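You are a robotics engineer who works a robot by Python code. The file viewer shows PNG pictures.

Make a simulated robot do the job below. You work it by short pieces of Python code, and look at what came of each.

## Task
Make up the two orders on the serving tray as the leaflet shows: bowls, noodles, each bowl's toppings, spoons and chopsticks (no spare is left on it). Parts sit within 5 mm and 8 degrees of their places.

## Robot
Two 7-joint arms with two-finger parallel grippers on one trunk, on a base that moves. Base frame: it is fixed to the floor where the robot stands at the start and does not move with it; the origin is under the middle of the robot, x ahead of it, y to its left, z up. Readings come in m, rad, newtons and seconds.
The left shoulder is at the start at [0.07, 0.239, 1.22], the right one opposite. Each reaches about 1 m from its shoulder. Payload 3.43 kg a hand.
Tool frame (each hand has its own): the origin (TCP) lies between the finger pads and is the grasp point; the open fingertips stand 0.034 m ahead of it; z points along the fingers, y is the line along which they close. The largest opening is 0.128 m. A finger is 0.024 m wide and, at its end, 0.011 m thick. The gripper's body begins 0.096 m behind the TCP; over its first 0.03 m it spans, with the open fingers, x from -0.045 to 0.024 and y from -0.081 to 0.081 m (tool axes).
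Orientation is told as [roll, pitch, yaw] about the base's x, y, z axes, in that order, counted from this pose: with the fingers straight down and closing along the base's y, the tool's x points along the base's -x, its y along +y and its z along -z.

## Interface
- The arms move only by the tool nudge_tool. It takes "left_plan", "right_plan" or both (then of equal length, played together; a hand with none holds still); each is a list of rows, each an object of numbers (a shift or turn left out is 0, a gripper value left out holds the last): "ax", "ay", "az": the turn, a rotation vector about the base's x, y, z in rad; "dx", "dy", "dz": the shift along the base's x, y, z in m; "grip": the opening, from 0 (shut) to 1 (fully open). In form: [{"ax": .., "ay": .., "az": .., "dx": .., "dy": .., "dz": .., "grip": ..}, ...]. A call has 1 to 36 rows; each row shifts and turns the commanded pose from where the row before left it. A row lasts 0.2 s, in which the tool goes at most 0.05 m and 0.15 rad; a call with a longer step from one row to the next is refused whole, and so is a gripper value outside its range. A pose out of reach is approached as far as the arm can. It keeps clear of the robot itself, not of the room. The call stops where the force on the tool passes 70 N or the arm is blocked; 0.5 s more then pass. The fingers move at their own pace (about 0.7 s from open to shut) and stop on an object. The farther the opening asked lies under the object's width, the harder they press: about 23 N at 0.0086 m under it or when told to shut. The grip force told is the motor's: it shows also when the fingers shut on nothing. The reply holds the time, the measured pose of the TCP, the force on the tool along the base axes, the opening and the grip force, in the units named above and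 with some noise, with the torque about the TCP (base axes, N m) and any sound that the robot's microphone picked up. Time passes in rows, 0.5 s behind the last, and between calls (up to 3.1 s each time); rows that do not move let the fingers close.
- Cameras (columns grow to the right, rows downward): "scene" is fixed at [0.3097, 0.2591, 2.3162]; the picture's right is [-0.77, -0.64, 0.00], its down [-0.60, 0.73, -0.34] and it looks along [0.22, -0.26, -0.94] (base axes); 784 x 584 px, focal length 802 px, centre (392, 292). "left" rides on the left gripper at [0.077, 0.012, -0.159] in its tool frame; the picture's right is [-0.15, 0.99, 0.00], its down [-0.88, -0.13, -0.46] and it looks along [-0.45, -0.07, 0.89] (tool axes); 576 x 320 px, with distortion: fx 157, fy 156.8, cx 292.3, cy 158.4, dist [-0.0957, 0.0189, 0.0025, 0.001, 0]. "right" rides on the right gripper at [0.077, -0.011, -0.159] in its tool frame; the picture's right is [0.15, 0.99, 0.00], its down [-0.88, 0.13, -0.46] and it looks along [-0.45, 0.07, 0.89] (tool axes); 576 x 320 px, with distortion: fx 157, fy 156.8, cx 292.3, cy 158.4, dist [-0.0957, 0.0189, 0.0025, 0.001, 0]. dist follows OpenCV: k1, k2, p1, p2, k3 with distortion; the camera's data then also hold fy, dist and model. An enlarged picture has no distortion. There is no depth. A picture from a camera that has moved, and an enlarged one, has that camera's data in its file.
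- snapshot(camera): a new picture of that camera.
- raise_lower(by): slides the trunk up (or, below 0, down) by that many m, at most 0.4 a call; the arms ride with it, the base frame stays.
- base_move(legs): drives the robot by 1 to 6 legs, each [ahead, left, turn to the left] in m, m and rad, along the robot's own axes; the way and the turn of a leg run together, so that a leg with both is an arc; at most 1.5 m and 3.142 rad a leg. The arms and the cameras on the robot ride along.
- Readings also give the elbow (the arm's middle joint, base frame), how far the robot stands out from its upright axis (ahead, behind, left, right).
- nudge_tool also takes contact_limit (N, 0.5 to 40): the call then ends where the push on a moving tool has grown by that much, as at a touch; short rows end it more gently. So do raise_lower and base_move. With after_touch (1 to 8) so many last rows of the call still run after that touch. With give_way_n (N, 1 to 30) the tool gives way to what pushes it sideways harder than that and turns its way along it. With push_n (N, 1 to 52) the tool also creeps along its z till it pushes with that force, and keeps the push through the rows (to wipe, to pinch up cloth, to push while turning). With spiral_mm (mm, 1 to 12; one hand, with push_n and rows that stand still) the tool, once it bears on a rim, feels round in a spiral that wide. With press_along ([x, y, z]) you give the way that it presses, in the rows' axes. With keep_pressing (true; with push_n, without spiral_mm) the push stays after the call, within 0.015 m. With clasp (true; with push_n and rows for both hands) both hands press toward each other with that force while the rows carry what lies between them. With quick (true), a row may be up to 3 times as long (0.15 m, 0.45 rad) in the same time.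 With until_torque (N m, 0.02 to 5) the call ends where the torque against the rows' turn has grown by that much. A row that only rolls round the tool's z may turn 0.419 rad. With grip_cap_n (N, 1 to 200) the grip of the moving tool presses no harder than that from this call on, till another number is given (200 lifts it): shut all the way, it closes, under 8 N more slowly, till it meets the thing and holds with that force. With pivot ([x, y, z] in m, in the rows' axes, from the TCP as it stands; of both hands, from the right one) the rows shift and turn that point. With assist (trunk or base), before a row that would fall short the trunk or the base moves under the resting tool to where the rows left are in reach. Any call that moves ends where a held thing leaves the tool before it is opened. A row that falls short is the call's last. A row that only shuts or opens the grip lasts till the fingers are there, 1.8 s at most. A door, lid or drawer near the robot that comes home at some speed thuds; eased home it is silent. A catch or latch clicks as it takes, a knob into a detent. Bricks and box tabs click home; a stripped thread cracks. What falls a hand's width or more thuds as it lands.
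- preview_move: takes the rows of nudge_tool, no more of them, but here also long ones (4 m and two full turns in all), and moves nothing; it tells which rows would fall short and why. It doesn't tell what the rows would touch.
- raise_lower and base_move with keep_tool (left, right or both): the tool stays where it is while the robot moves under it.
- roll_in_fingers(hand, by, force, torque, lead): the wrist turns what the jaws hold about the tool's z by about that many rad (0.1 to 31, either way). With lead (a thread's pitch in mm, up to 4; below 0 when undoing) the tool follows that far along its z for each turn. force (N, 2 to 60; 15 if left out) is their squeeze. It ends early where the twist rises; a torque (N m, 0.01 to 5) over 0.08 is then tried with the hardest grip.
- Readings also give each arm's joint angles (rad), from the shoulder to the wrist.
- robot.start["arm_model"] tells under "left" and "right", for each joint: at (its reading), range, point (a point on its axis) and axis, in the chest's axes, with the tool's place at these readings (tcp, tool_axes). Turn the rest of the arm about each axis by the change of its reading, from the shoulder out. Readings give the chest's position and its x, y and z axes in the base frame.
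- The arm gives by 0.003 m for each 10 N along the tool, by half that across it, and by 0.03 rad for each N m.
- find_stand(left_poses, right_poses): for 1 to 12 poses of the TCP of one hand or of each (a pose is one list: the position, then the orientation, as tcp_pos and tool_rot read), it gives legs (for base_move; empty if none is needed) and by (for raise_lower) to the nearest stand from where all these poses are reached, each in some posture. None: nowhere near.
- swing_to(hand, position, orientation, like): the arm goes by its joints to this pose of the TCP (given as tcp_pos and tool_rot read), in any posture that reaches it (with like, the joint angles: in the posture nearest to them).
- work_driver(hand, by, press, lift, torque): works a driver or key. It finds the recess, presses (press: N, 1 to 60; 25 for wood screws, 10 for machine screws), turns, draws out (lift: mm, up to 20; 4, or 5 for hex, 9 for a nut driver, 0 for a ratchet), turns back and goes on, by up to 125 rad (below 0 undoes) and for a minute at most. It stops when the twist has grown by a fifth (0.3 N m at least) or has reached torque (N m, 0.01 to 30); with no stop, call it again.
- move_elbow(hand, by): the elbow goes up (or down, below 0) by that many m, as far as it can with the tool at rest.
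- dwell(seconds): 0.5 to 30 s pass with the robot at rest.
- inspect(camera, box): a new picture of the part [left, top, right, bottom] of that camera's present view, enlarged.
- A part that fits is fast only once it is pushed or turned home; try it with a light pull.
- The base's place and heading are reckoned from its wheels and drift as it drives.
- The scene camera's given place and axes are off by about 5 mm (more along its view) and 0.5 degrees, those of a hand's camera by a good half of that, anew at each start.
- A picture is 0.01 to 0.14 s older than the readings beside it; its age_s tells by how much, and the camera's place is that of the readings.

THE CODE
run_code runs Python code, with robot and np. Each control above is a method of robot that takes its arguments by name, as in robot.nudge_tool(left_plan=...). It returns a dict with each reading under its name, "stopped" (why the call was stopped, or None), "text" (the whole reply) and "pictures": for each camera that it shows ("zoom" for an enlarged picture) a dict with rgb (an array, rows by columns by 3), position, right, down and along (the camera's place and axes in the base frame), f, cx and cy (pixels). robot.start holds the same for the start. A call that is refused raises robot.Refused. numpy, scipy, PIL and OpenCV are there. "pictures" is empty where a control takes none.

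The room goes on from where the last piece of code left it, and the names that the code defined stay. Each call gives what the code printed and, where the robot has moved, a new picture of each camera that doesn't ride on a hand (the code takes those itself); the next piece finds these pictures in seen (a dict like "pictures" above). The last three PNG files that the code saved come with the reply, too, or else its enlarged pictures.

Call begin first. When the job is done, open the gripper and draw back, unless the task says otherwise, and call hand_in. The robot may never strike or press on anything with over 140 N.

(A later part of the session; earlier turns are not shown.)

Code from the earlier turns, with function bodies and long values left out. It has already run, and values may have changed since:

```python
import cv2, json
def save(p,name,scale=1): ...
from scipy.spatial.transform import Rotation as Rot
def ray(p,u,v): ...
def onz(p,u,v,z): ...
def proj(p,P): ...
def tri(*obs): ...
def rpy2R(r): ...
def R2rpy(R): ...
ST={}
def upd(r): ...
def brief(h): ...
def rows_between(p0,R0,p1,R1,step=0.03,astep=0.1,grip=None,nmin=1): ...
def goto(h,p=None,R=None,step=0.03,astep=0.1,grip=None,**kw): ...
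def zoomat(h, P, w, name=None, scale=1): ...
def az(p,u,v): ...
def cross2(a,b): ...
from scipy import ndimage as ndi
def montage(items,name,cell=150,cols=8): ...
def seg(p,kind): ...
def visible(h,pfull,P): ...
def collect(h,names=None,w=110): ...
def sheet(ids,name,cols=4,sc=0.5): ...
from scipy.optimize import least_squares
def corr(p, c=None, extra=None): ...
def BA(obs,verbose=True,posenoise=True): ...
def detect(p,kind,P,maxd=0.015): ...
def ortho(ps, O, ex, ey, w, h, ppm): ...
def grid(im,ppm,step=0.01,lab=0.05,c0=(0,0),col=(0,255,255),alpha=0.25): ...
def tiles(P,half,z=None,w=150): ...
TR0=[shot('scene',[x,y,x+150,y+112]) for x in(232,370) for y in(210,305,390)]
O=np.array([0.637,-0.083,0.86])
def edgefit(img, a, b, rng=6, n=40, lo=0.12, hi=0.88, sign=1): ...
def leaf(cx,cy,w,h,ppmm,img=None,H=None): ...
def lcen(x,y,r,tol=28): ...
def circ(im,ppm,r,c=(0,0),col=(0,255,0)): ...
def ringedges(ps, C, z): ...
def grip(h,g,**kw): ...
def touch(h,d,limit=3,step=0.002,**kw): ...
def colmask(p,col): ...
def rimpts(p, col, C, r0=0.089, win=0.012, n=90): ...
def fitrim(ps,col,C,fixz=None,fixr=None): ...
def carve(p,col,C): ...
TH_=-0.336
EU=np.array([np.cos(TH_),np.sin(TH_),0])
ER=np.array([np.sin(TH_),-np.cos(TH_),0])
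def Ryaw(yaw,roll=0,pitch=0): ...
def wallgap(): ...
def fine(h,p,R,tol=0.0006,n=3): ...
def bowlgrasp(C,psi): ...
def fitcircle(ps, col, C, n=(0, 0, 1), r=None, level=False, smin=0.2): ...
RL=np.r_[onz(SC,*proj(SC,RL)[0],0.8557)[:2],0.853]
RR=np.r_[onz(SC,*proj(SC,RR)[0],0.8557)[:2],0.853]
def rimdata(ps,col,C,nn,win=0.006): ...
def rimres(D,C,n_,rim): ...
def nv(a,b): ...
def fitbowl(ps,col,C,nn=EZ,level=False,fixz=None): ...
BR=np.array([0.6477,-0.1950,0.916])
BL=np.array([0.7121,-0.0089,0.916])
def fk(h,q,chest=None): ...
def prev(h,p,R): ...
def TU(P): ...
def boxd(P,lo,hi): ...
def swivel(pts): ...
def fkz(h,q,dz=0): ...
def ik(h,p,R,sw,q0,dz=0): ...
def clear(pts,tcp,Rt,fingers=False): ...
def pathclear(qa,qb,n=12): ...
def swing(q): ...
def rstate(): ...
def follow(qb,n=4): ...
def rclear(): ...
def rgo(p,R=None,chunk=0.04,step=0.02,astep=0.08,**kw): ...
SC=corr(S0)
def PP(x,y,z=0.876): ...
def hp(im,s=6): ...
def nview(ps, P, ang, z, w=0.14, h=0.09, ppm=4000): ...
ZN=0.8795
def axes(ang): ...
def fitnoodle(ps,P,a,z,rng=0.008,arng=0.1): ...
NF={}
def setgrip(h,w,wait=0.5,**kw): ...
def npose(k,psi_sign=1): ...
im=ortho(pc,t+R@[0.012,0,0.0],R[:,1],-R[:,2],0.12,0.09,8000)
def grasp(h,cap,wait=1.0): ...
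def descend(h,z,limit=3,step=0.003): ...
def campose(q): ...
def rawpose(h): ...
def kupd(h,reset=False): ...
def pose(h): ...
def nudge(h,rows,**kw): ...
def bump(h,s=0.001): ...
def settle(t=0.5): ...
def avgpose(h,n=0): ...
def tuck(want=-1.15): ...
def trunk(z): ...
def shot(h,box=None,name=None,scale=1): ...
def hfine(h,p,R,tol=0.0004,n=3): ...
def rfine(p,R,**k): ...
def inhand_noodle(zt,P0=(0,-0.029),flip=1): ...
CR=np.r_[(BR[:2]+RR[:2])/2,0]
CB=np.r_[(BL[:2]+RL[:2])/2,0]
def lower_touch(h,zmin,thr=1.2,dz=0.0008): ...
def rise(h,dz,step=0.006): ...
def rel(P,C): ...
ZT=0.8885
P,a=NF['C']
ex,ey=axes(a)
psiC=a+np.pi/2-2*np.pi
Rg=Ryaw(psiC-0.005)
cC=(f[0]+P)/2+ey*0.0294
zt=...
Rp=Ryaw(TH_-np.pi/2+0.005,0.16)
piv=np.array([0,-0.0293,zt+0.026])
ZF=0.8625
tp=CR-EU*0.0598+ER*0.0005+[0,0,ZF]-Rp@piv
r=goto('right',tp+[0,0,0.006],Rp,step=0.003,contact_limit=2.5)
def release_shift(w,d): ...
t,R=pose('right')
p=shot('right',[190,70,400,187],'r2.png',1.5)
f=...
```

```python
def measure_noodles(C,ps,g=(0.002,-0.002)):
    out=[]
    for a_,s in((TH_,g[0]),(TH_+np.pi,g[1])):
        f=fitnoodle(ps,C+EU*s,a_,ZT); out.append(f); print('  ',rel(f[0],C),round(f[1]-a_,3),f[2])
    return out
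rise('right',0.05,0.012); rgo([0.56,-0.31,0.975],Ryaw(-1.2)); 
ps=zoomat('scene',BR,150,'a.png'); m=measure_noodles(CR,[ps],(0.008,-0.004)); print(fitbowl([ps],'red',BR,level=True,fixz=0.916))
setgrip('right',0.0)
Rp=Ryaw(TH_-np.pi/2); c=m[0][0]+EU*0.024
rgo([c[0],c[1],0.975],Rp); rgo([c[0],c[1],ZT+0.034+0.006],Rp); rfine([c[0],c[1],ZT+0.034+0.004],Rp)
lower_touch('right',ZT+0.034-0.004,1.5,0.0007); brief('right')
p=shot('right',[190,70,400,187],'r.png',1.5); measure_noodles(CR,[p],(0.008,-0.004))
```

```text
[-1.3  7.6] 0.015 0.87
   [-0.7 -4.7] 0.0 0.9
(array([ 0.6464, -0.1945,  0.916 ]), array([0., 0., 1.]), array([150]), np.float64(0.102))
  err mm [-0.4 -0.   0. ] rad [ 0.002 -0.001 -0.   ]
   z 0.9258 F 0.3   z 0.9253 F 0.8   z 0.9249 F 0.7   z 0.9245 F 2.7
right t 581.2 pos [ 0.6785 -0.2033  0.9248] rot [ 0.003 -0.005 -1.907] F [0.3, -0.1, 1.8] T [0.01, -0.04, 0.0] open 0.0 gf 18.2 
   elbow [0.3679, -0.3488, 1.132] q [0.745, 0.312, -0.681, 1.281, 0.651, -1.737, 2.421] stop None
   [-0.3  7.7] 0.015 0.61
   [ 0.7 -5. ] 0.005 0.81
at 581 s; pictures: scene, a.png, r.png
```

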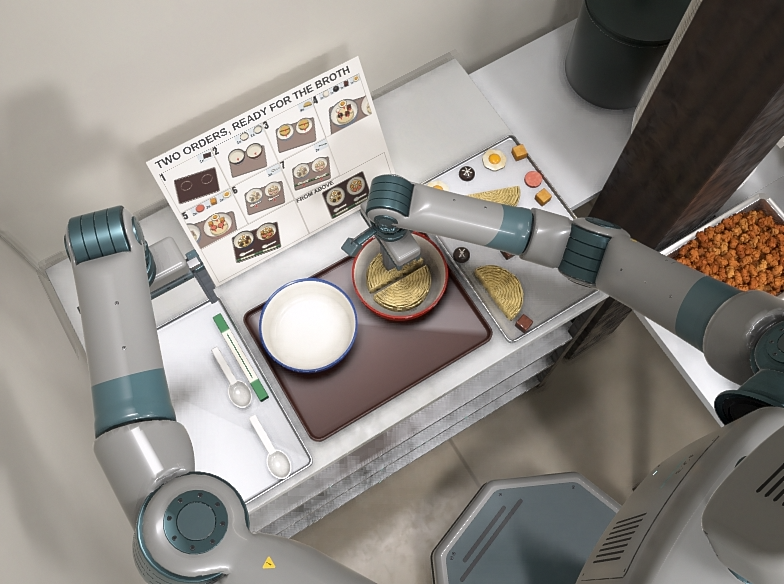

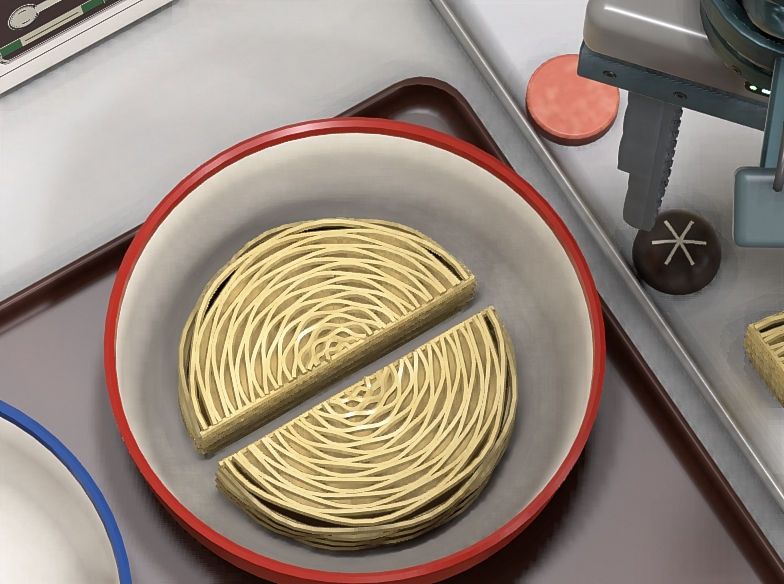

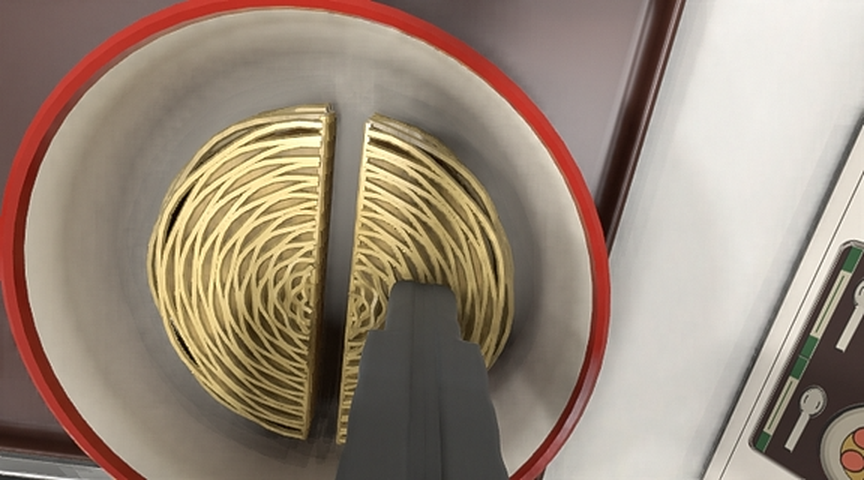

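```python
def drag(d,F=3.0,step=0.001):
    d=np.array(d); n=int(max(2,np.ceil(np.linalg.norm(d)/step)))
    r=nudge('right',[dict(dx=float(d[0]/n),dy=float(d[1]/n))]*n+[dict(dx=0.0)]*2,push_n=F); kupd('right',True); print(ST['right_ft_force'],pose('right')[0])
drag(-EU*0.0060)
p=shot('right',[190,70,400,187],'r.png',1.5); measure_noodles(CR,[p],(0.003,-0.004))
rise('right',0.012,0.003)
p=shot('right',[190,70,400,187],'r2.png',1.5); m=measure_noodles(CR,[p],(0.003,-0.004))
```

```text
[0.7, -0.1, 3.4] [ 0.6736 -0.2023  0.9252]
   [-0.3  3. ] 0.01 0.6
   [ 1. -5.] 0.0 0.82
   [-0.3  3. ] 0.005 0.64
   [ 0.7 -4.7] 0.0 0.82
at 584 s; pictures: scene, r.png, r2.png
```

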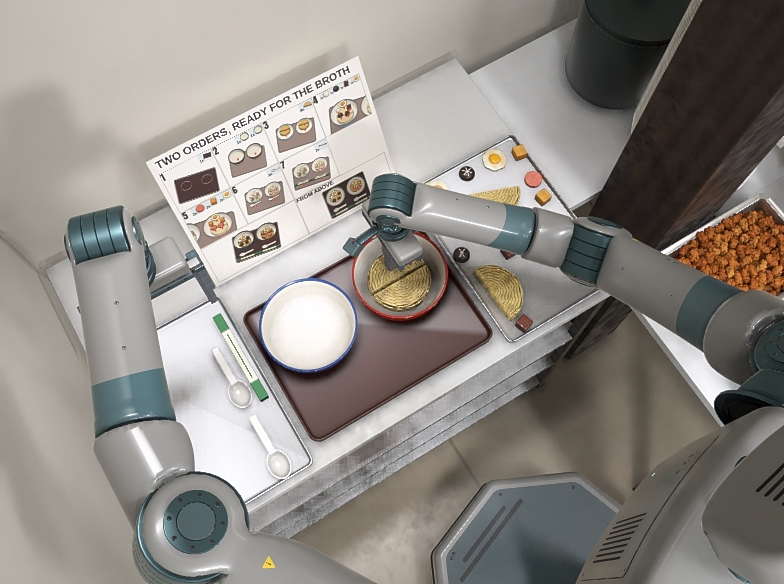

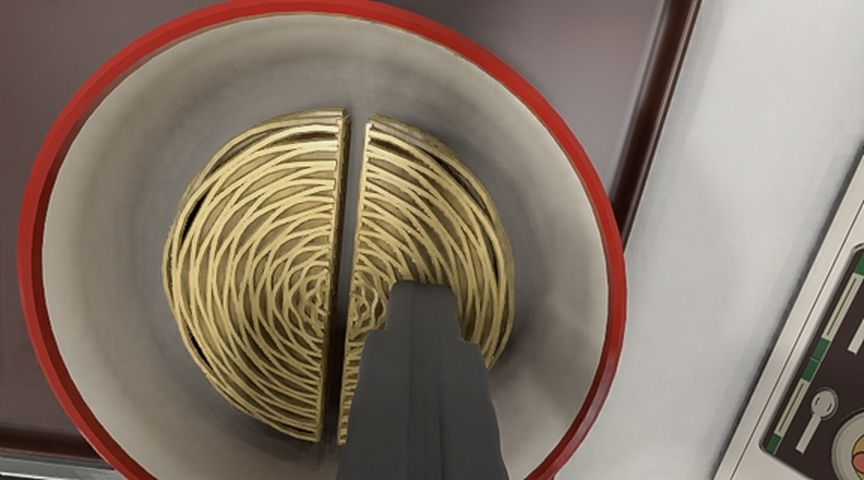

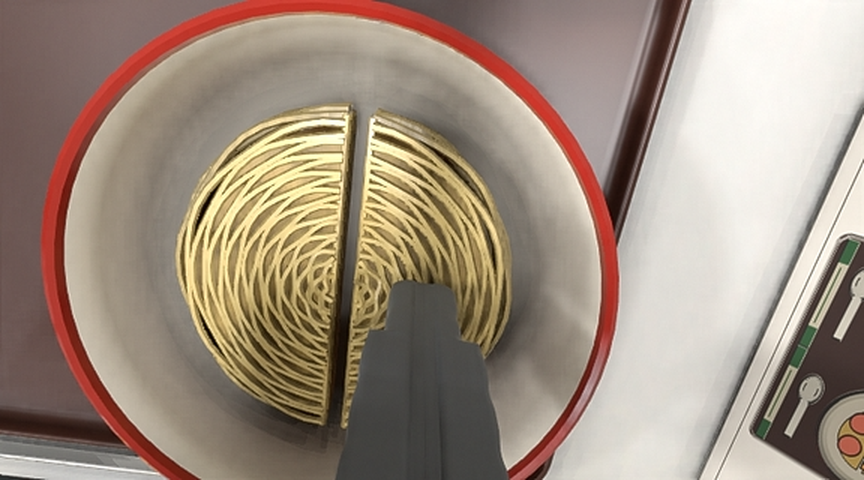

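```python
ZC_=0.891
def slide(P,d,Rp,F=3.0):
    rgo([P[0],P[1],ZC_+0.034+0.008],Rp); rfine([P[0],P[1],ZC_+0.034+0.002],Rp,n=2)
    lower_touch('right',ZC_+0.034-0.003,1.5,0.0007); d=np.array(d); drag(d*(1+0.0012/np.linalg.norm(d)),F); rise('right',0.009,0.003)
slide(m[0][0]+EU*0.024,-EU*0.0016,Rp)
slide(m[1][0]-EU*0.024,EU*0.0024,Rp)
p=shot('right',[190,70,400,187],'r2.png',1.5); m=measure_noodles(CR,[p])
rise('right',0.04,0.012); rgo([0.56,-0.31,0.975],Ryaw(-1.0)); 
ps=zoomat('scene',BR,150,'a.png'); m=measure_noodles(CR,[ps]); f=fitbowl([ps],'red',BR,level=True,fixz=0.916); print(f,rel(f[0],CR))
```

```text
err mm [ 0.2 -0.1 -0.1] rad [-0.001  0.002 -0.   ]
   z 0.9267 F -1.1   z 0.9259 F -0.4   z 0.9253 F -0.1   z 0.9248 F 1.2   z 0.9244 F 4.9
[1.2, 0.2, 2.3] [ 0.6703 -0.2029  0.9257]
  err mm [ 0.1 -0.  -0. ] rad [-0.001  0.001 -0.   ]
   z 0.9267 F 0.6   z 0.9264 F 0.9   z 0.9254 F 0.3   z 0.9250 F 2.8
[-0.6, -0.3, 3.2] [ 0.6229 -0.1878  0.9253]
   [0.4 0.3] 0.015 0.82
   [ 1.7 -2. ] 0.005 0.64
   [-1.6 -0. ] 0.015 0.89
   [-0.3 -1.7] 0.005 0.9
(array([ 0.6463, -0.1945,  0.916 ]), array([0., 0., 1.]), array([156]), np.float64(0.102)) [-0.3 -1.5]
at 627 s; pictures: scene, r2.png, a.png
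```

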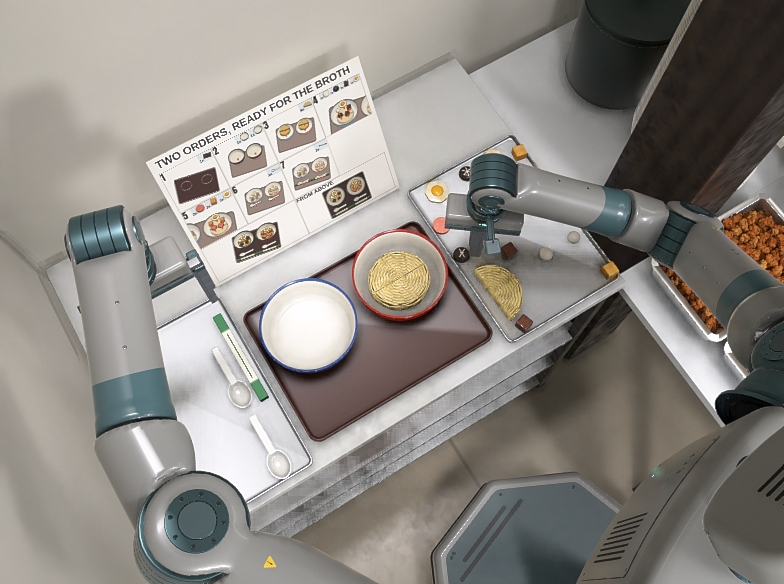

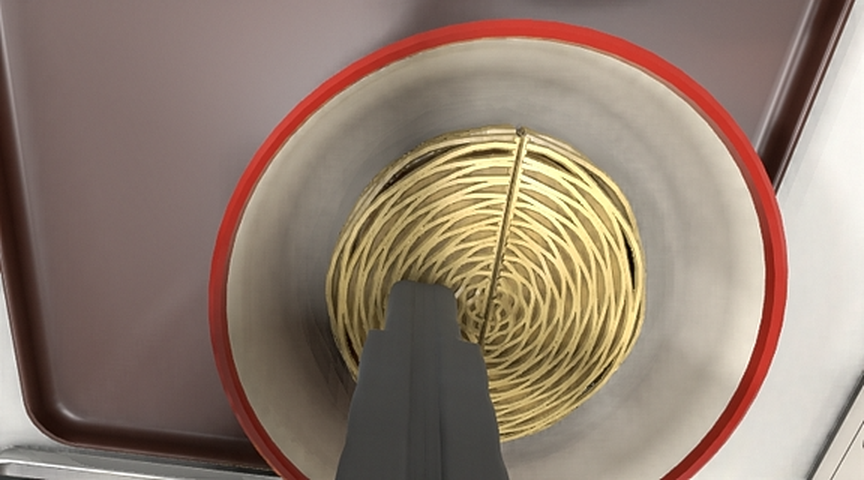

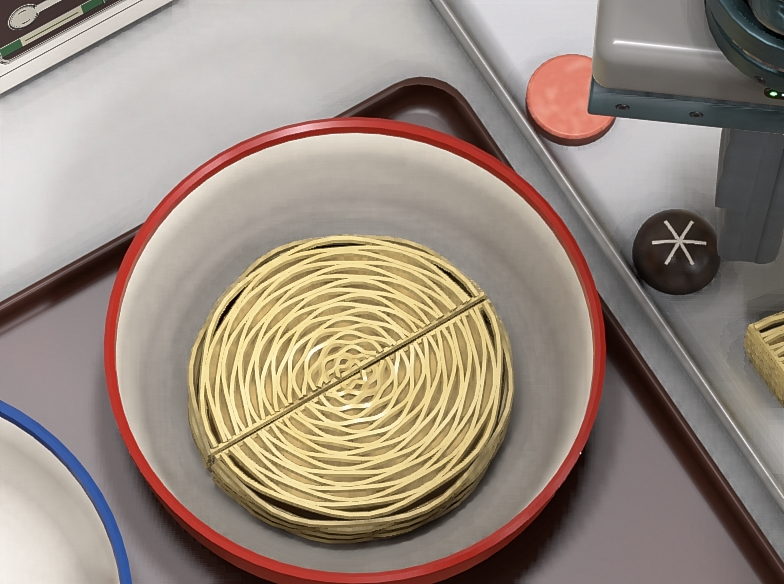

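```python
BR=f[0].copy(); CR0=CR.copy(); CR=np.r_[(BR[:2]+RR[:2])/2,0]
trunk(1.452)
P,a=NF['A']; ex,ey=axes(a); cA=P+ey*0.029; psiA=a+np.pi/2; print(cA,psiA)
setgrip('right',0.066)
rgo([cA[0],cA[1],0.94],Ryaw(psiA)); rstate(); rfine([cA[0],cA[1],0.921],Ryaw(psiA))
p=shot('right',[190,70,400,187],'r.png',1.5); f=fitnoodle([p],*NF['A'],ZN); print(f,NF['A'])
Rg=Ryaw(psiA)
r=descend('right',ZN-0.008+0.034,2.5,0.002)
if not r['stopped']:
    rfine([cA[0],cA[1],ZN+0.026],Rg,n=1); grasp('right',14); t0,R0=pose('right'); zt=t0[2]-ZN; print(t0,inhand_noodle(zt,flip=-1))
    rise('right',0.012,0.003); settle(1); brief('right'); ih=inhand_noodle(zt,flip=-1); print(ih)
    p=shot('right',[190,70,400,187],'r2.png',1.5)
```

```text
[ 0.4834 -0.3167  0.8795] -0.3035000000000001
   q [ 0.202  0.513 -0.297  1.923  0.579 -1.916  0.754] swivel -0.90 {'post': 0.107, 'counter': 0.059, 'cont': 0.186, 'table': -0.015, 'bin': 0.343}
  err mm [-0.   0.  -0.3] rad [-0.     0.002 -0.003]
(array([ 0.4931, -0.289 ,  0.8795]), np.float64(-1.8792963267948966), 0.86) (array([ 0.492 , -0.2891,  0.8795]), np.float64(-1.8742963267948967))
  err mm [ 0.1 -0.4  0.2] rad [ 0.002 -0.     0.001]
  grip 0.0572 13.7 [0.0, -0.4, -0.1]
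[ 0.4833 -0.3164  0.9051] (array([-0.0013,  0.0287,  0.0256]), np.float64(-0.0050000000000001155), 0.84)
right t 647.2 pos [ 0.4827 -0.3163  0.9178] rot [-0.005  0.002 -0.305] F [0.2, -0.7, -0.4] T [0.02, 0.0, -0.01] open 0.0572 gf 13.4 
   elbow [0.1734, -0.4499, 1.0915] q [0.204, 0.543, -0.361, 1.874, 0.597, -1.834, 0.78] stop None
(array([-0.0013,  0.0287,  0.0256]), np.float64(-0.0050000000000001155), 0.85)
at 647 s; pictures: scene, r.png, r2.png
```

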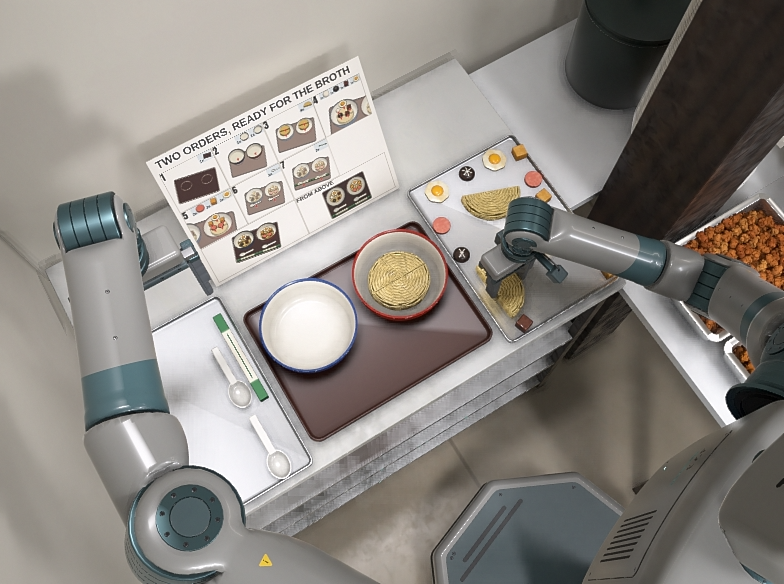

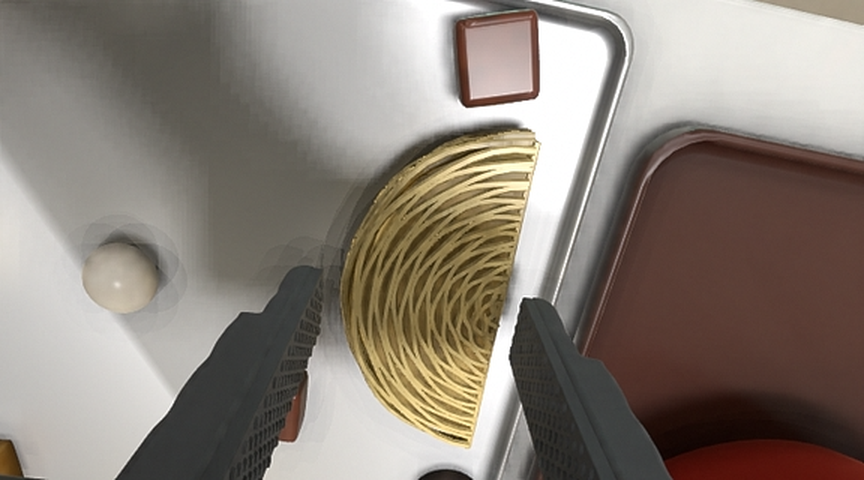

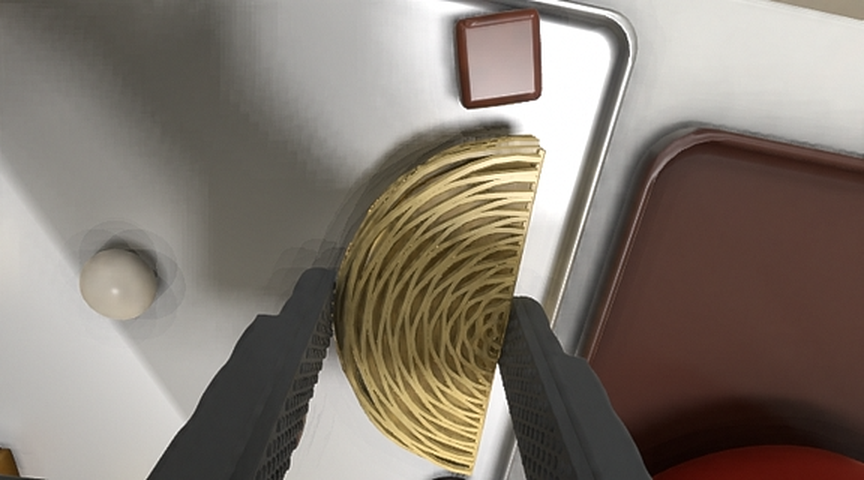

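```python
tl,Rl=pose('left'); goto('left',[0.79,0.225,tl[2]],Rl); print(wallgap())
t,R=pose('right'); rgo([t[0],t[1],0.945],R)
rgo([0.52,-0.2,0.96],Ryaw(-0.2)); rgo([0.56,-0.15,0.995],Ryaw(0.2)); rstate()
trunk(1.39)
Rp=Ryaw(TH_+np.pi/2+0.005); ihA=ih[0]+[0.001,0,0]; tp=CB+EU*0.003+[0,0,ZT]-Rp@ihA; print(tp)
rgo([tp[0],tp[1],0.995],Rp); rstate(); print(inhand_noodle(zt,flip=-1))
rgo(tp+[0,0,0.04],Rp); rfine(tp+[0,0,0.035],Rp)
r=goto('right',tp+[0,0,0.005],Rp,step=0.004,contact_limit=2.5); rfine(tp+[0,0,0.003],Rp); rstate()
lower_touch('right',tp[2]-0.003,1.3,0.0007)
p=shot('right',[190,70,400,187],'r.png',1.5)
```

```text
0.066
   q [ 0.71   0.456 -0.916  1.778  0.836 -1.843  0.754] swivel -0.66 {'post': 0.104, 'counter': 0.153, 'cont': 0.291, 'table': 0.027, 'bin': 0.291}
[ 0.7419 -0.0202  0.9141]
   q [ 1.201  0.063 -1.213  0.904  1.08  -1.581 -0.464] swivel -0.44 {'post': 0.286, 'counter': 0.345, 'cont': 0.482, 'table': 0.031, 'bin': 0.436}
(array([-0.0013,  0.0287,  0.0256]), np.float64(-0.007500000000000007), 0.81)
  err mm [ 0.1 -0.1 -0.2] rad [-0.002 -0.001 -0.001]
  err mm [ 0.3 -0.2  0.1] rad [ 0.001  0.001 -0.   ]
   q [ 1.122  0.002 -1.232  0.738  1.021 -1.445 -0.546] swivel -0.46 {'post': 0.301, 'counter': 0.336, 'cont': 0.482, 'table': -0.015, 'bin': 0.463}
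   z 0.9159 F 0.1   z 0.9152 F -0.2   z 0.9149 F -0.2   z 0.9142 F 0.2   z 0.9136 F 1.2   z 0.9129 F 2.6
at 689 s; pictures: scene, r.png
```

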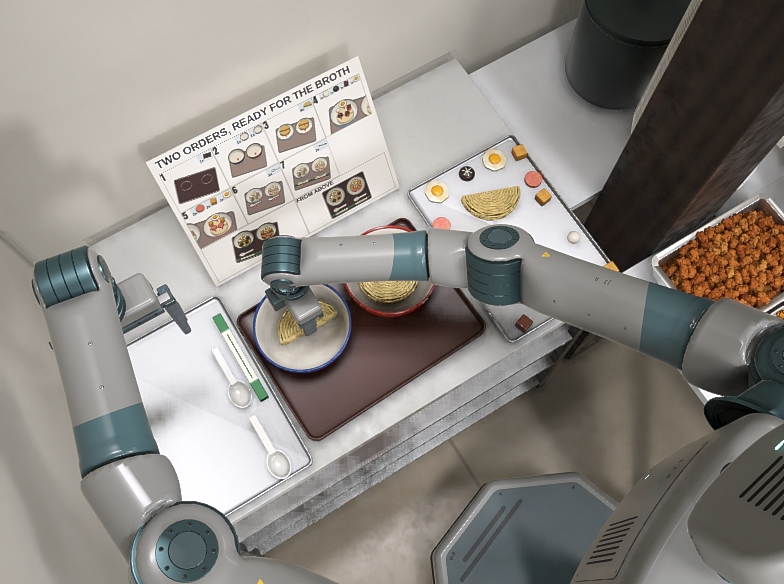

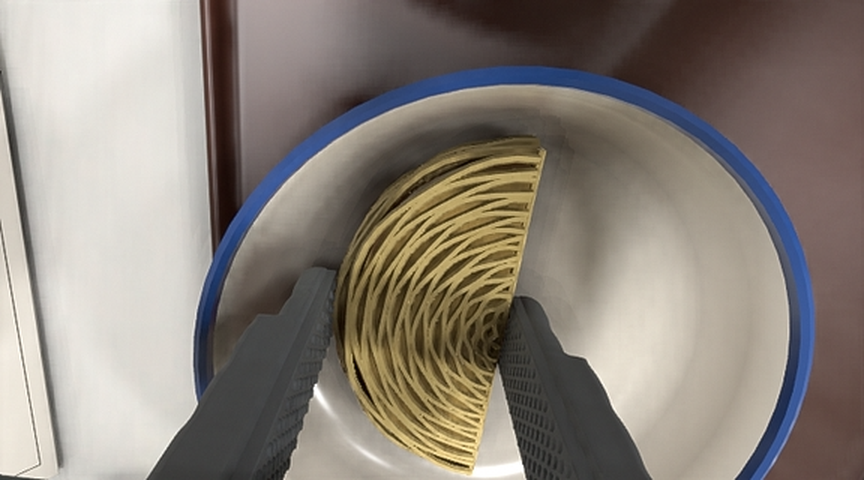

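```python
rise('right',0.02,0.003); rise('right',0.075,0.012); print(inhand_noodle(zt,flip=-1)); brief('right')
rgo([0.56,-0.10,1.01],Ryaw(0.6)); rgo([0.48,-0.24,1.0],Ryaw(0.2,0,-0.1)); rstate()
TR1=[shot('scene',[x,y,x+150,y+112]) for x in(225,365) for y in(205,300,385)]
im=ortho(TR1,np.r_[O[:2],0.86],ER,EU,0.48,0.38,2400); save(grid(im,2400,alpha=0.15),'a.png')
```

```text
(array([-0.0017,  0.0287,  0.0256]), np.float64(0.0025000000000000022), 0.81)
right t 692.9 pos [ 0.7402 -0.0199  1.0079] rot [-0.007  0.004  1.24 ] F [0.8, 0.6, -0.7] T [-0.01, 0.0, -0.01] open 0.0572 gf 13.9 
   elbow [0.4759, -0.2382, 1.2503] q [1.206, 0.07, -1.211, 0.935, 1.075, -1.602, -0.449] stop None
STOPPED: stopped in row 2 (right hand): the arm was blocked (forearm on something outside); the commanded pose is now t
Traceback (most recent call last):
  File "code80", line 3, in <module>
    rgo([0.56,-0.10,1.01],Ryaw(0.6)); rgo([0.48,-0.24,1.0],Ryaw(0.2,0,-0.1)); rstate()
                                      ~~~^^^^^^^^^^^^^^^^^^^^^^^^^^^^^^^^^^^
  File "code57", line 15, in rgo
    if r['stopped']: raise RuntimeError('stopped')
                     ^^^^^^^^^^^^^^^^^^^^^^^^^^^^^
RuntimeError: stopped
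at 711 s; pictures: scene, 1225_zoom.png
```

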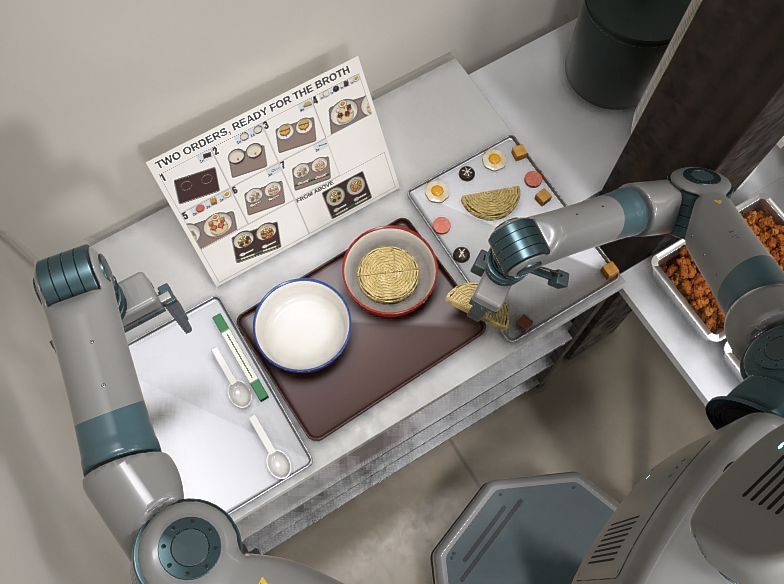

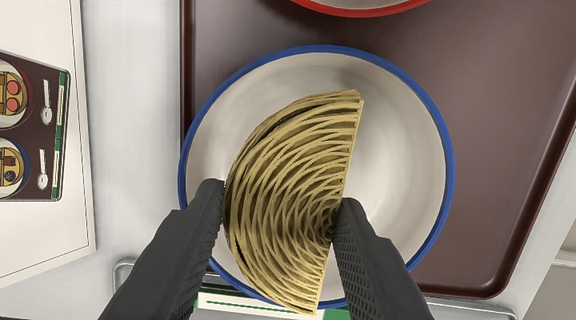

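```python
brief('right'); rstate(); print(ST['chest position'],ST['robot x, y, heading'],ST['stands out'])
pts,tcp,Rt=fk('right',ST['right_joint angles']); print(pts[3:6],TU(pts[3:6]))
print(robot.dwell(seconds=1)['text'])
```

```text
right t 711.0 pos [ 0.4827 -0.2315  0.9996] rot [-0.004 -0.1    0.22 ] F [0.4, 0.2, -0.6] T [-0.04, -0.03, 0.02] open 0.0572 gf 14.5 
   elbow [0.291, -0.5199, 1.1511] q [0.679, 0.768, -0.899, 2.197, 0.963, -1.817, 0.888] stop stopped in row 2 (right hand): the arm was blocked (forearm on something outside); the commanded pose is now the measured one
   q [ 0.679  0.768 -0.899  2.197  0.963 -1.817  0.888] swivel -0.47 {'post': -0.015, 'counter': 0.121, 'cont': 0.17, 'table': 0.033, 'bin': 0.219}
[0.0068, -0.0, 1.3913] [-0.0017, -0.0017, -0.001] [0.843, 0.299, 0.442, 0.603]
[[ 0.2928 -0.5168  1.1513]
 [ 0.3641 -0.4313  1.1682]
 [ 0.4568 -0.2337  1.2368]] [[0.3914 0.4469]
 [0.2871 0.486 ]
 [0.07   0.5083]]
time: 712.0
left_tcp_pos: [0.7893, 0.225, 1.2322]
left_tool_rot: [0.002, 0.002, -0.342]
left_ft_force: [0.3, 1.0, -1.1]
left_mean force: [-0.13, -0.18, -0.04]
left_ft_torque: [0.0, 0.01, -0.02]
left_opening: 0.1274
left_gripper_force: 0.0
left_joint angles: [1.819, 0.353, -1.927, 0.902, 1.915, -1.508, 0.155]
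left_elbow: [0.4764, 0.359, 1.4813]
right_tcp_pos: [0.4828, -0.2313, 0.9996]
right_tool_rot: [-0.004, -0.1, 0.22]
right_ft_force: [-0.3, 0.5, -1.1]
right_mean force: [-0.09, 0.05, -1.03]
right_ft_torque: [0.05, 0.02, 0.0]
right_opening: 0.0572
right_gripper_force: 13.9
right_joint angles: [0.679, 0.766, -0.899, 2.197, 0.963, -1.817, 0.888]
right_elbow: [0.2934, -0.5177, 1.1483]
trunk travel left (down, up): [-0.872, 0.068]
robot x, y, heading: [-0.0017, -0.0017, -0.001]
stands out: [0.843, 0.299, 0.442, 0.603]
chest position: [0.0068, -0.0002, 1.3913]
chest axes: [[1.0, 0.0, -0.0045], [0.0, 1.0, 0.0005], [0.0045, -0.0005, 1.0]]
stops so far: 1
at 712 s; pictures: scene
```

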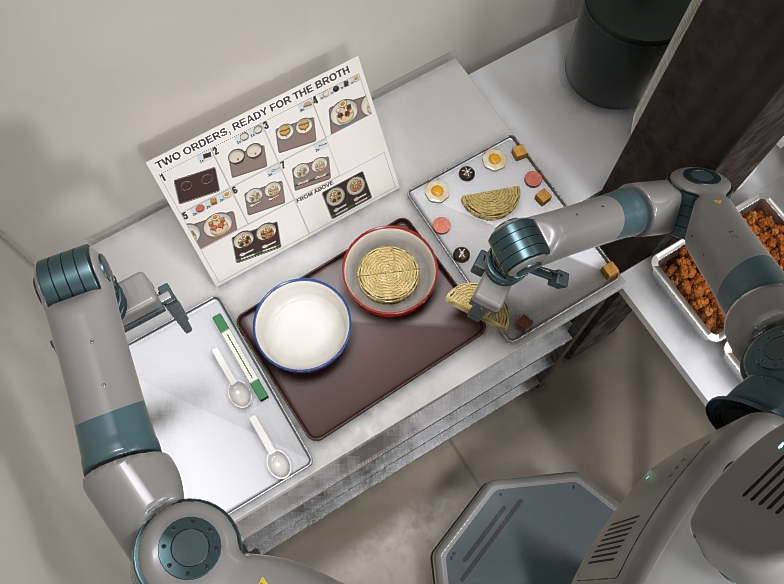

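```python
kupd('right',True); t,R=pose('right')
goto('right',t+[0.03,0.03,0.0],R,step=0.008); rstate()
upd(robot.move_elbow(hand='right',by=-0.03)); bump('right'); rstate()
FKB=np.zeros(3)
def predict(p,R):
    # posture at the next pose: same swivel, or higher where the wrist limit forces it
    c,sw,q=rclear(); t0=fk('right',q)[1]; p=np.array(p)+t0-pose('right')[0]
    for d in np.arange(0.0,1.2,0.1):
        qn,e=ik('right',p,R,sw+d,q)
        if e<0.0015 and qn[5]>-1.93: break
    worst=clear(*fk('right',ik('right',p,R,sw+d+0.1,qn)[0])); c=clear(*fk('right',qn))
    return min(c['post'],worst['post']),min(c['counter'],c['bin']),d,qn
def tuck(force=False):
    for i in range(4):
        c,sw,q=rclear()
        if sw<-1.05 or q[5]<-1.9 or c['counter']<0.04 or (c['post']>0.13 and sw<-0.8 and not force): break
        upd(robot.move_elbow(hand='right',by=-0.025)); bump('right')
        if rclear()[1]>sw-0.03: break
def rgo(p,R=None,chunk=0.035,step=0.018,astep=0.08,**kw):
    t,R0=pose('right'); R=R0 if R is None else R; p=np.array(p,float)
    rv=Rot.from_matrix(R@R0.T).as_rotvec()
    n=int(max(1,np.ceil(np.linalg.norm(p-t)/chunk),np.ceil(np.linalg.norm(rv)/0.4)))
    for i in range(1,n+1):
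        pi,Ri=t+(p-t)*i/n,Rot.from_rotvec(rv*i/n).as_matrix()@R0
        cp,cc,d,qn=predict(pi,Ri)
        if cp<0.06: tuck(True); cp,cc,d,qn=predict(pi,Ri)
        if (cp<0.02 and cp<rclear()[0]['post']) or cc<0.015: print('predicted',cp,cc,d,qn,pi); raise RuntimeError('would come too close; not moved')
        r=goto('right',pi,Ri,step=step,astep=astep,**kw)
        if r['stopped']: raise RuntimeError('stopped')
        c,sw,q=rclear()
        if c['post']<0.02: print('close',c,sw,q)
    return r
for p,R in (([0.56,-0.22,0.995],Ryaw(0.2,0,-0.1)),([0.58,-0.33,0.99],Ryaw(0,0,-0.1)),([0.56,-0.36,0.97],Ryaw(0,0,-0.1))): print(predict(p,R))
TR1=[shot('scene',[x,y,x+150,y+112]) for x in(225,365) for y in(205,300,385)]
im=ortho(TR1,np.r_[O[:2],0.86],ER,EU,0.48,0.38,2400); save(grid(im,2400,alpha=0.15),'a.png')
```

```text
q [ 0.777  0.696 -0.988  2.105  0.97  -1.798  0.911] swivel -0.46 {'post': 0.015, 'counter': 0.129, 'cont': 0.206, 'table': 0.033, 'bin': 0.22}
   q [ 0.703  0.653 -0.88   2.105  0.927 -1.869  0.859] swivel -0.56 {'post': 0.025, 'counter': 0.105, 'cont': 0.207, 'table': 0.034, 'bin': 0.236}
(0.02, 0.114, np.float64(0.0), array([ 0.7399,  0.6453, -0.8574,  1.9533,  0.9329, -1.8201,  0.755 ]))
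(-0.031, 0.118, np.float64(0.0), array([ 0.6383,  0.7607, -0.6586,  1.8559,  0.9292, -1.7869,  0.6876]))
(-0.025, 0.106, np.float64(0.0), array([ 0.5232,  0.7947, -0.5636,  1.8751,  0.9014, -1.761 ,  0.6211]))
at 715 s; pictures: scene, a.png
```

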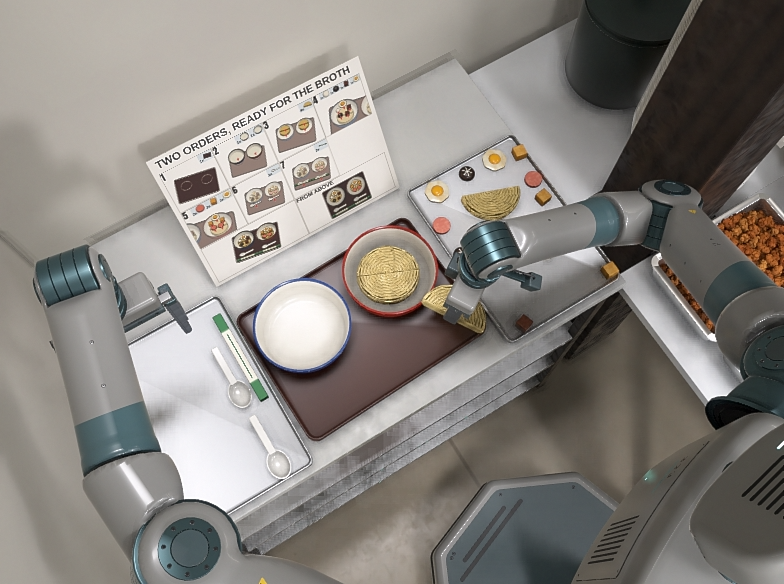

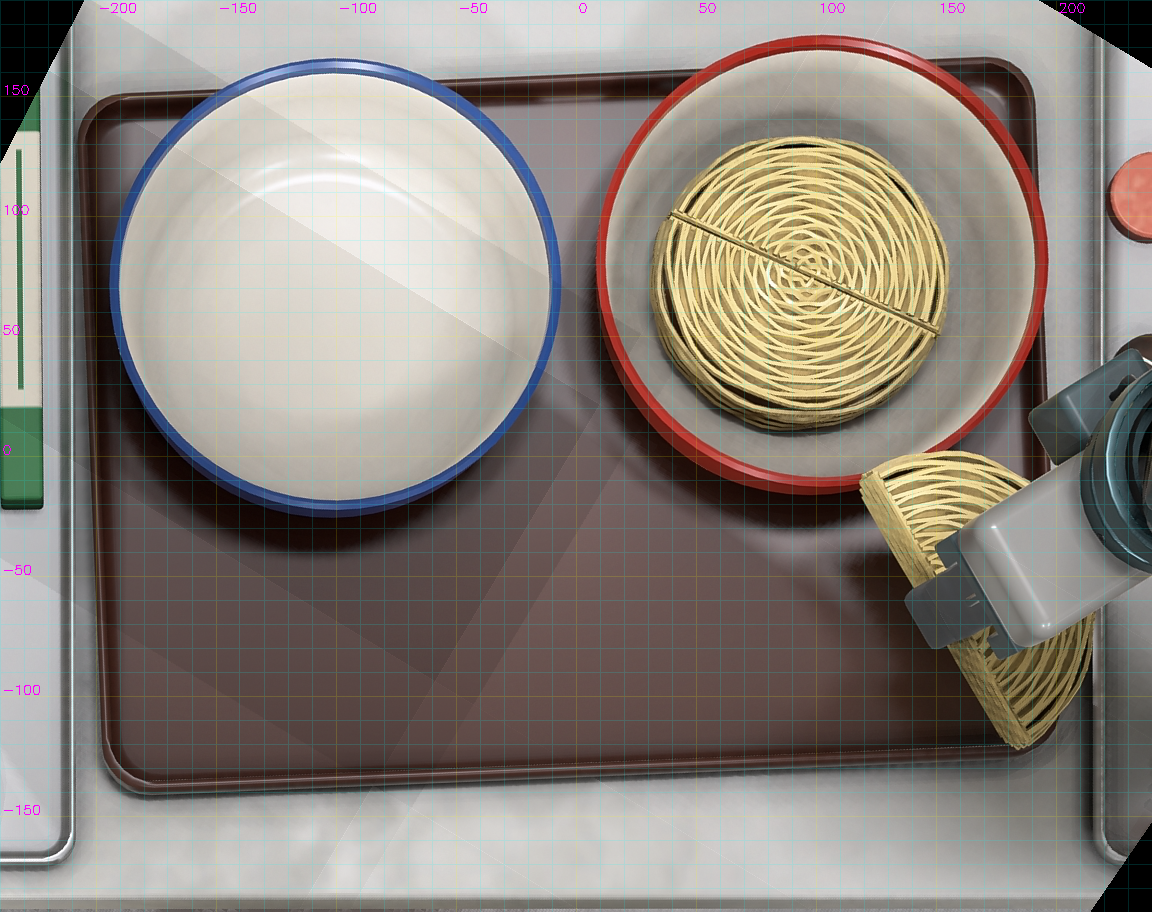

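```python
OT=np.r_[((RL+RR)/2-EU*0.044)[:2],0.862]
def trayedges(ps,x0=0,y0=0,a0=0):
    ppm=3000; im=ortho(ps,OT,ER,EU,0.48,0.38,ppm); g=cv2.GaussianBlur(im.astype(np.float32).mean(2),(0,0),1); H,W=g.shape; out={}
    Rm=np.array([[np.cos(a0),-np.sin(a0)],[np.sin(a0),np.cos(a0)]])
    for nm,n,d,ss in(('far',(0,1),145,np.r_[-178:-168:2,-22:20:3,172:180:2]),('near',(0,-1),145,np.r_[-170:130:6]),('left',(-1,0),200,np.r_[-120:0:4,118:126:2]),('right',(1,0),200,np.r_[-120:0:4,118:126:2])):
        n=np.array(n,float); tt=np.array([abs(n[1]),abs(n[0])]); pts=[]
        for s in ss:
            r=np.arange(-5,6,0.05); xy=((d+r)[:,None]*n+s*tt)@Rm.T+[x0,y0]
            v=ndi.map_coordinates(g,[H/2-xy[:,1]*3-.5,W/2+xy[:,0]*3-.5],order=1); lo=v[:130].min(); hi=v[-25:].mean()
            if lo>70 or hi<95 or v[-25:].std()>12: continue
            j=np.nonzero(v<(min(lo+15,70)+hi)/2)[0]
            if len(j): pts.append(xy[j[-1]])
        out[nm]=(n,np.array(pts))
    return out
E0=trayedges(TR0); D0={k:np.median(p@n) for k,(n,p) in E0.items()}; print(D0,{k:(len(p),round(float(np.std(p@n)),2)) for k,(n,p) in E0.items()})
def traypose(ps,x=(0,0,0)):
    x=np.array(x,float)
    for it in range(3):
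        E=trayedges(ps,*x)
        def res(x):
            Rm=np.array([[np.cos(x[2]),-np.sin(x[2])],[np.sin(x[2]),np.cos(x[2])]])
            return np.concatenate([((p-x[:2])@Rm)@n-D0[k] for k,(n,p) in E.items() if len(p)])
        s=least_squares(res,x,loss='cauchy',f_scale=0.3,x_scale=[1,1,0.005]); x=s.x
    return x,{k:len(p) for k,(n,p) in E.items()},round(float(np.median(np.abs(s.fun))),2)
print(traypose(TR0)); tpz=traypose(TR1,(-11,10,0.042)); print(tpz)
pb_=zoomat('scene',BL+[0.01,0.01,0],160); pr_=zoomat('scene',BR+[0.02,0.01,0],160)
fb=fitbowl([pb_],'blue',onz(SC,302,325,0.916),level=True,fixz=0.916); fr=fitbowl([pr_],'red',onz(SC,390,270,0.916),level=True,fixz=0.916)
def traypt(x,y,tp,z=0.0):
    c,s=np.cos(tp[2]),np.sin(tp[2]); X,Y=c*x-s*y+tp[0],s*x+c*y+tp[1]; return np.r_[(OT+ER*X/1000+EU*Y/1000)[:2],z]
print(fb,rel(fb[0],traypt(-98,44,tpz[0]))); print(fr,rel(fr[0],traypt(98,44,tpz[0])))
for a_ in(TH_-0.42,TH_-0.42+np.pi):
    f=fitnoodle([pr_],fr[0],a_,ZT); print(rel(f[0],fr[0]),f[1]-TH_,f[2])
save(pr_,'a.png')
```

```text
{'far': np.float64(145.04999999999998), 'near': np.float64(148.52499999999998), 'left': np.float64(199.64999999999998), 'right': np.float64(199.79999999999998)} {'far': (23, 0.13), 'near': (44, 0.57), 'left': (34, 0.05), 'right': (34, 0.03)}
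(array([-0.0532, -0.0242,  0.0009]), {'far': 23, 'near': 48, 'left': 34, 'right': 34}, 0.05)
(array([-9.4777,  9.0465,  0.0426]), {'far': 23, 'near': 50, 'left': 25, 'right': 8}, 0.15)
(array([ 0.721 , -0.0015,  0.916 ]), array([0., 0., 1.]), array([173]), np.float64(0.1)) [0.1 0.6]
(array([ 0.6655, -0.1887,  0.916 ]), array([0., 0., 1.]), array([185]), np.float64(0.103)) [-0.7  1.6]
[-0.7  5.8] -0.425 0.85
[-1.1  4.1] 2.7215926535897927 0.91
at 715 s; pictures: a.png
```

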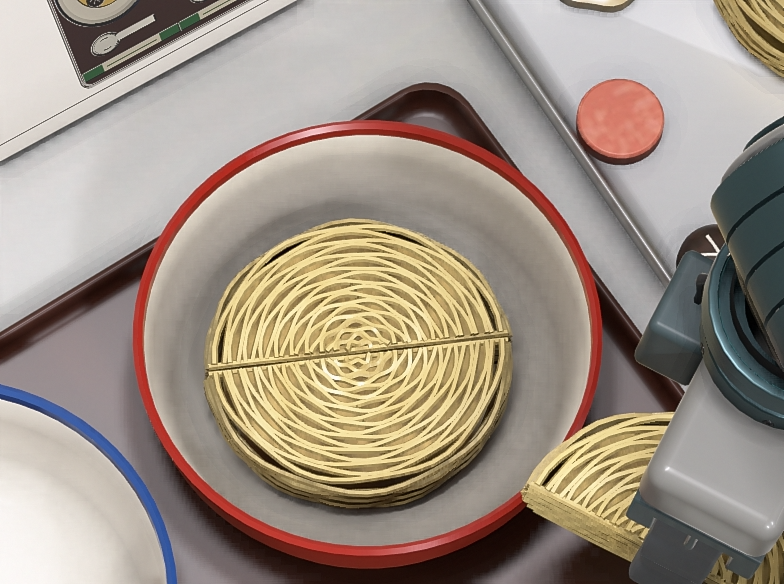

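```python
Cn=np.r_[fb[0][:2],0]; an=TH_+0.042; exn,eyn=axes(an)
t,R=pose('right'); rgo([0.56,-0.15,1.005],Ryaw(0.3,0,-0.1)); rstate()
Rp=Ryaw(an+np.pi/2); ih=inhand_noodle(zt,flip=-1); print(ih); tp=Cn+eyn*0.003+[0,0,ZT]-Rp@(ih[0]+[0.001,0,0]); print(tp)
rgo([tp[0],tp[1],1.0],Rp); rstate()
rgo(tp+[0,0,0.04],Rp); rfine(tp+[0,0,0.035],Rp)
r=goto('right',tp+[0,0,0.005],Rp,step=0.004,contact_limit=2.5); rfine(tp+[0,0,0.002],Rp); rstate()
lower_touch('right',tp[2]-0.003,1.3,0.0007)
setgrip('right',0.061,1.0); rise('right',0.016,0.003); settle(1); print(ST['right_ft_force'],ST['right_opening'])
p=shot('right',[190,70,400,187],'r.png',1.5); f=fitnoodle([p],Cn,an,ZT); print(rel(f[0],Cn),f[1]-an,f[2]); print(fitbowl([p],'blue',fb[0]))
rise('right',0.055,0.012); brief('right')
```

```text
q [ 0.883  0.56  -1.051  1.943  0.979 -1.785  0.831] swivel -0.50 {'post': 0.077, 'counter': 0.148, 'cont': 0.268, 'table': 0.038, 'bin': 0.246}
(array([-0.0003,  0.0287,  0.0256]), np.float64(0.0024999999999999467), 0.43)
[ 0.7515 -0.01    0.9141]
   q [ 1.225  0.017 -1.225  0.822  1.089 -1.564 -0.532] swivel -0.43 {'post': 0.299, 'counter': 0.365, 'cont': 0.482, 'table': 0.034, 'bin': 0.457}
  err mm [-0.1  0.   0.3] rad [ 0.002 -0.     0.002]
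  err mm [-0.1 -0.3 -0. ] rad [-0.002  0.    -0.002]
   q [ 1.143 -0.056 -1.232  0.609  1.038 -1.408 -0.648] swivel -0.46 {'post': 0.314, 'counter': 0.36, 'cont': 0.483, 'table': -0.015, 'bin': 0.489}
   z 0.9152 F -0.1   z 0.9146 F -0.5   z 0.9138 F 0.0   z 0.9135 F 1.5
[0.2, 0.1, 0.1] 0.0612
[-2.8  4.3] -0.0050000000000000044 0.84
(array([ 0.7242, -0.0006,  0.9161]), array([0.0091, 0.0018, 1.    ]), array([55]), np.float64(0.085))
right t 749.5 pos [ 0.751  -0.01    0.9836] rot [ 0.001 -0.004  1.282] F [-0.4, 0.5, 0.5] T [-0.01, 0.02, 0.02] open 0.0612 gf 0.2 
   elbow [0.4746, -0.2156, 1.2488] q [1.211, 0.014, -1.243, 0.799, 1.093, -1.532, -0.55] stop None
at 750 s; pictures: scene, r.png
```

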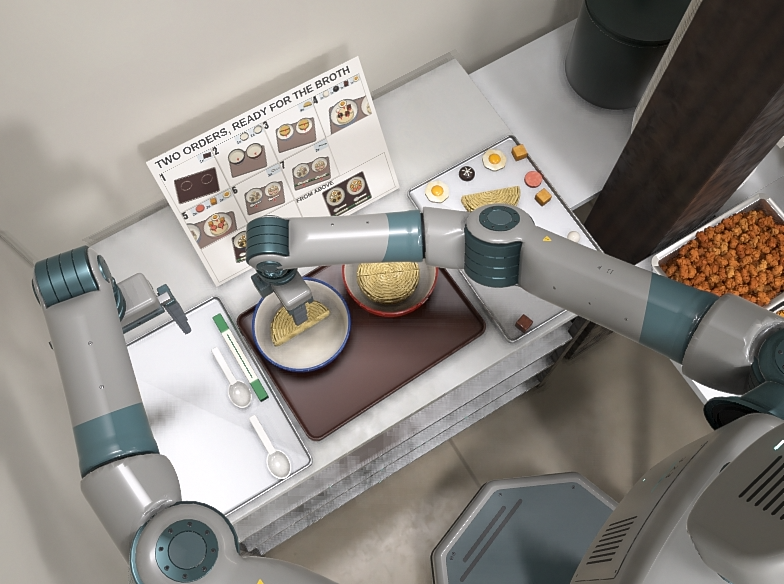

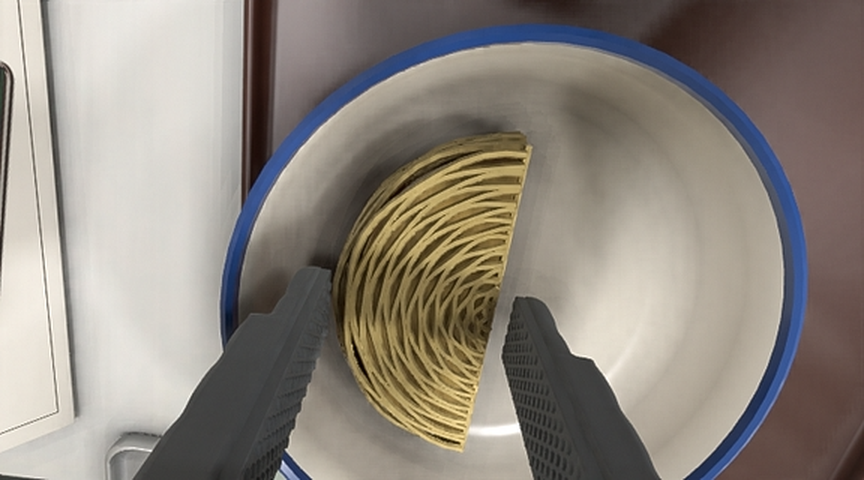

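```python
def to_pan(R=None,p=(0.63,-0.40,0.955)):
    t,R0=pose('right'); R=R0 if R is None else R
    if t[1]>-0.15: rgo([0.68,-0.12,max(t[2],0.97)],R0)
    trunk(1.44); tuck(True); tuck(True)
    rgo([0.65,-0.33,max(pose('right')[0][2],0.97)],Rot.from_matrix([R0,R]).mean().as_matrix()); rstate()
    rgo(p,R); rstate()
to_pan(Ryaw(0.3))
TR1=[shot('scene',[x,y,x+150,y+112]) for x in(225,365) for y in(205,300,385)]
tpz=traypose(TR1,tpz[0]); print(tpz)
im=ortho(TR1,np.r_[OT[:2],0.862],ER,EU,0.48,0.38,2400); save(grid(im,2400,alpha=0.15),'a.png')
```

```text
q [ 0.599  0.358 -0.26   1.44   0.473 -1.939 -0.578] swivel -1.10 {'post': 0.123, 'counter': 0.128, 'cont': 0.297, 'table': 0.017, 'bin': 0.321}
   q [ 0.52   0.379 -0.094  1.407  0.4   -1.902 -0.274] swivel -1.16 {'post': 0.108, 'counter': 0.103, 'cont': 0.272, 'table': -0.013, 'bin': 0.299}
(array([-8.2004,  9.101 ,  0.0424]), {'far': 23, 'near': 50, 'left': 34, 'right': 34}, 0.1)
at 771 s; pictures: scene, a.png
```

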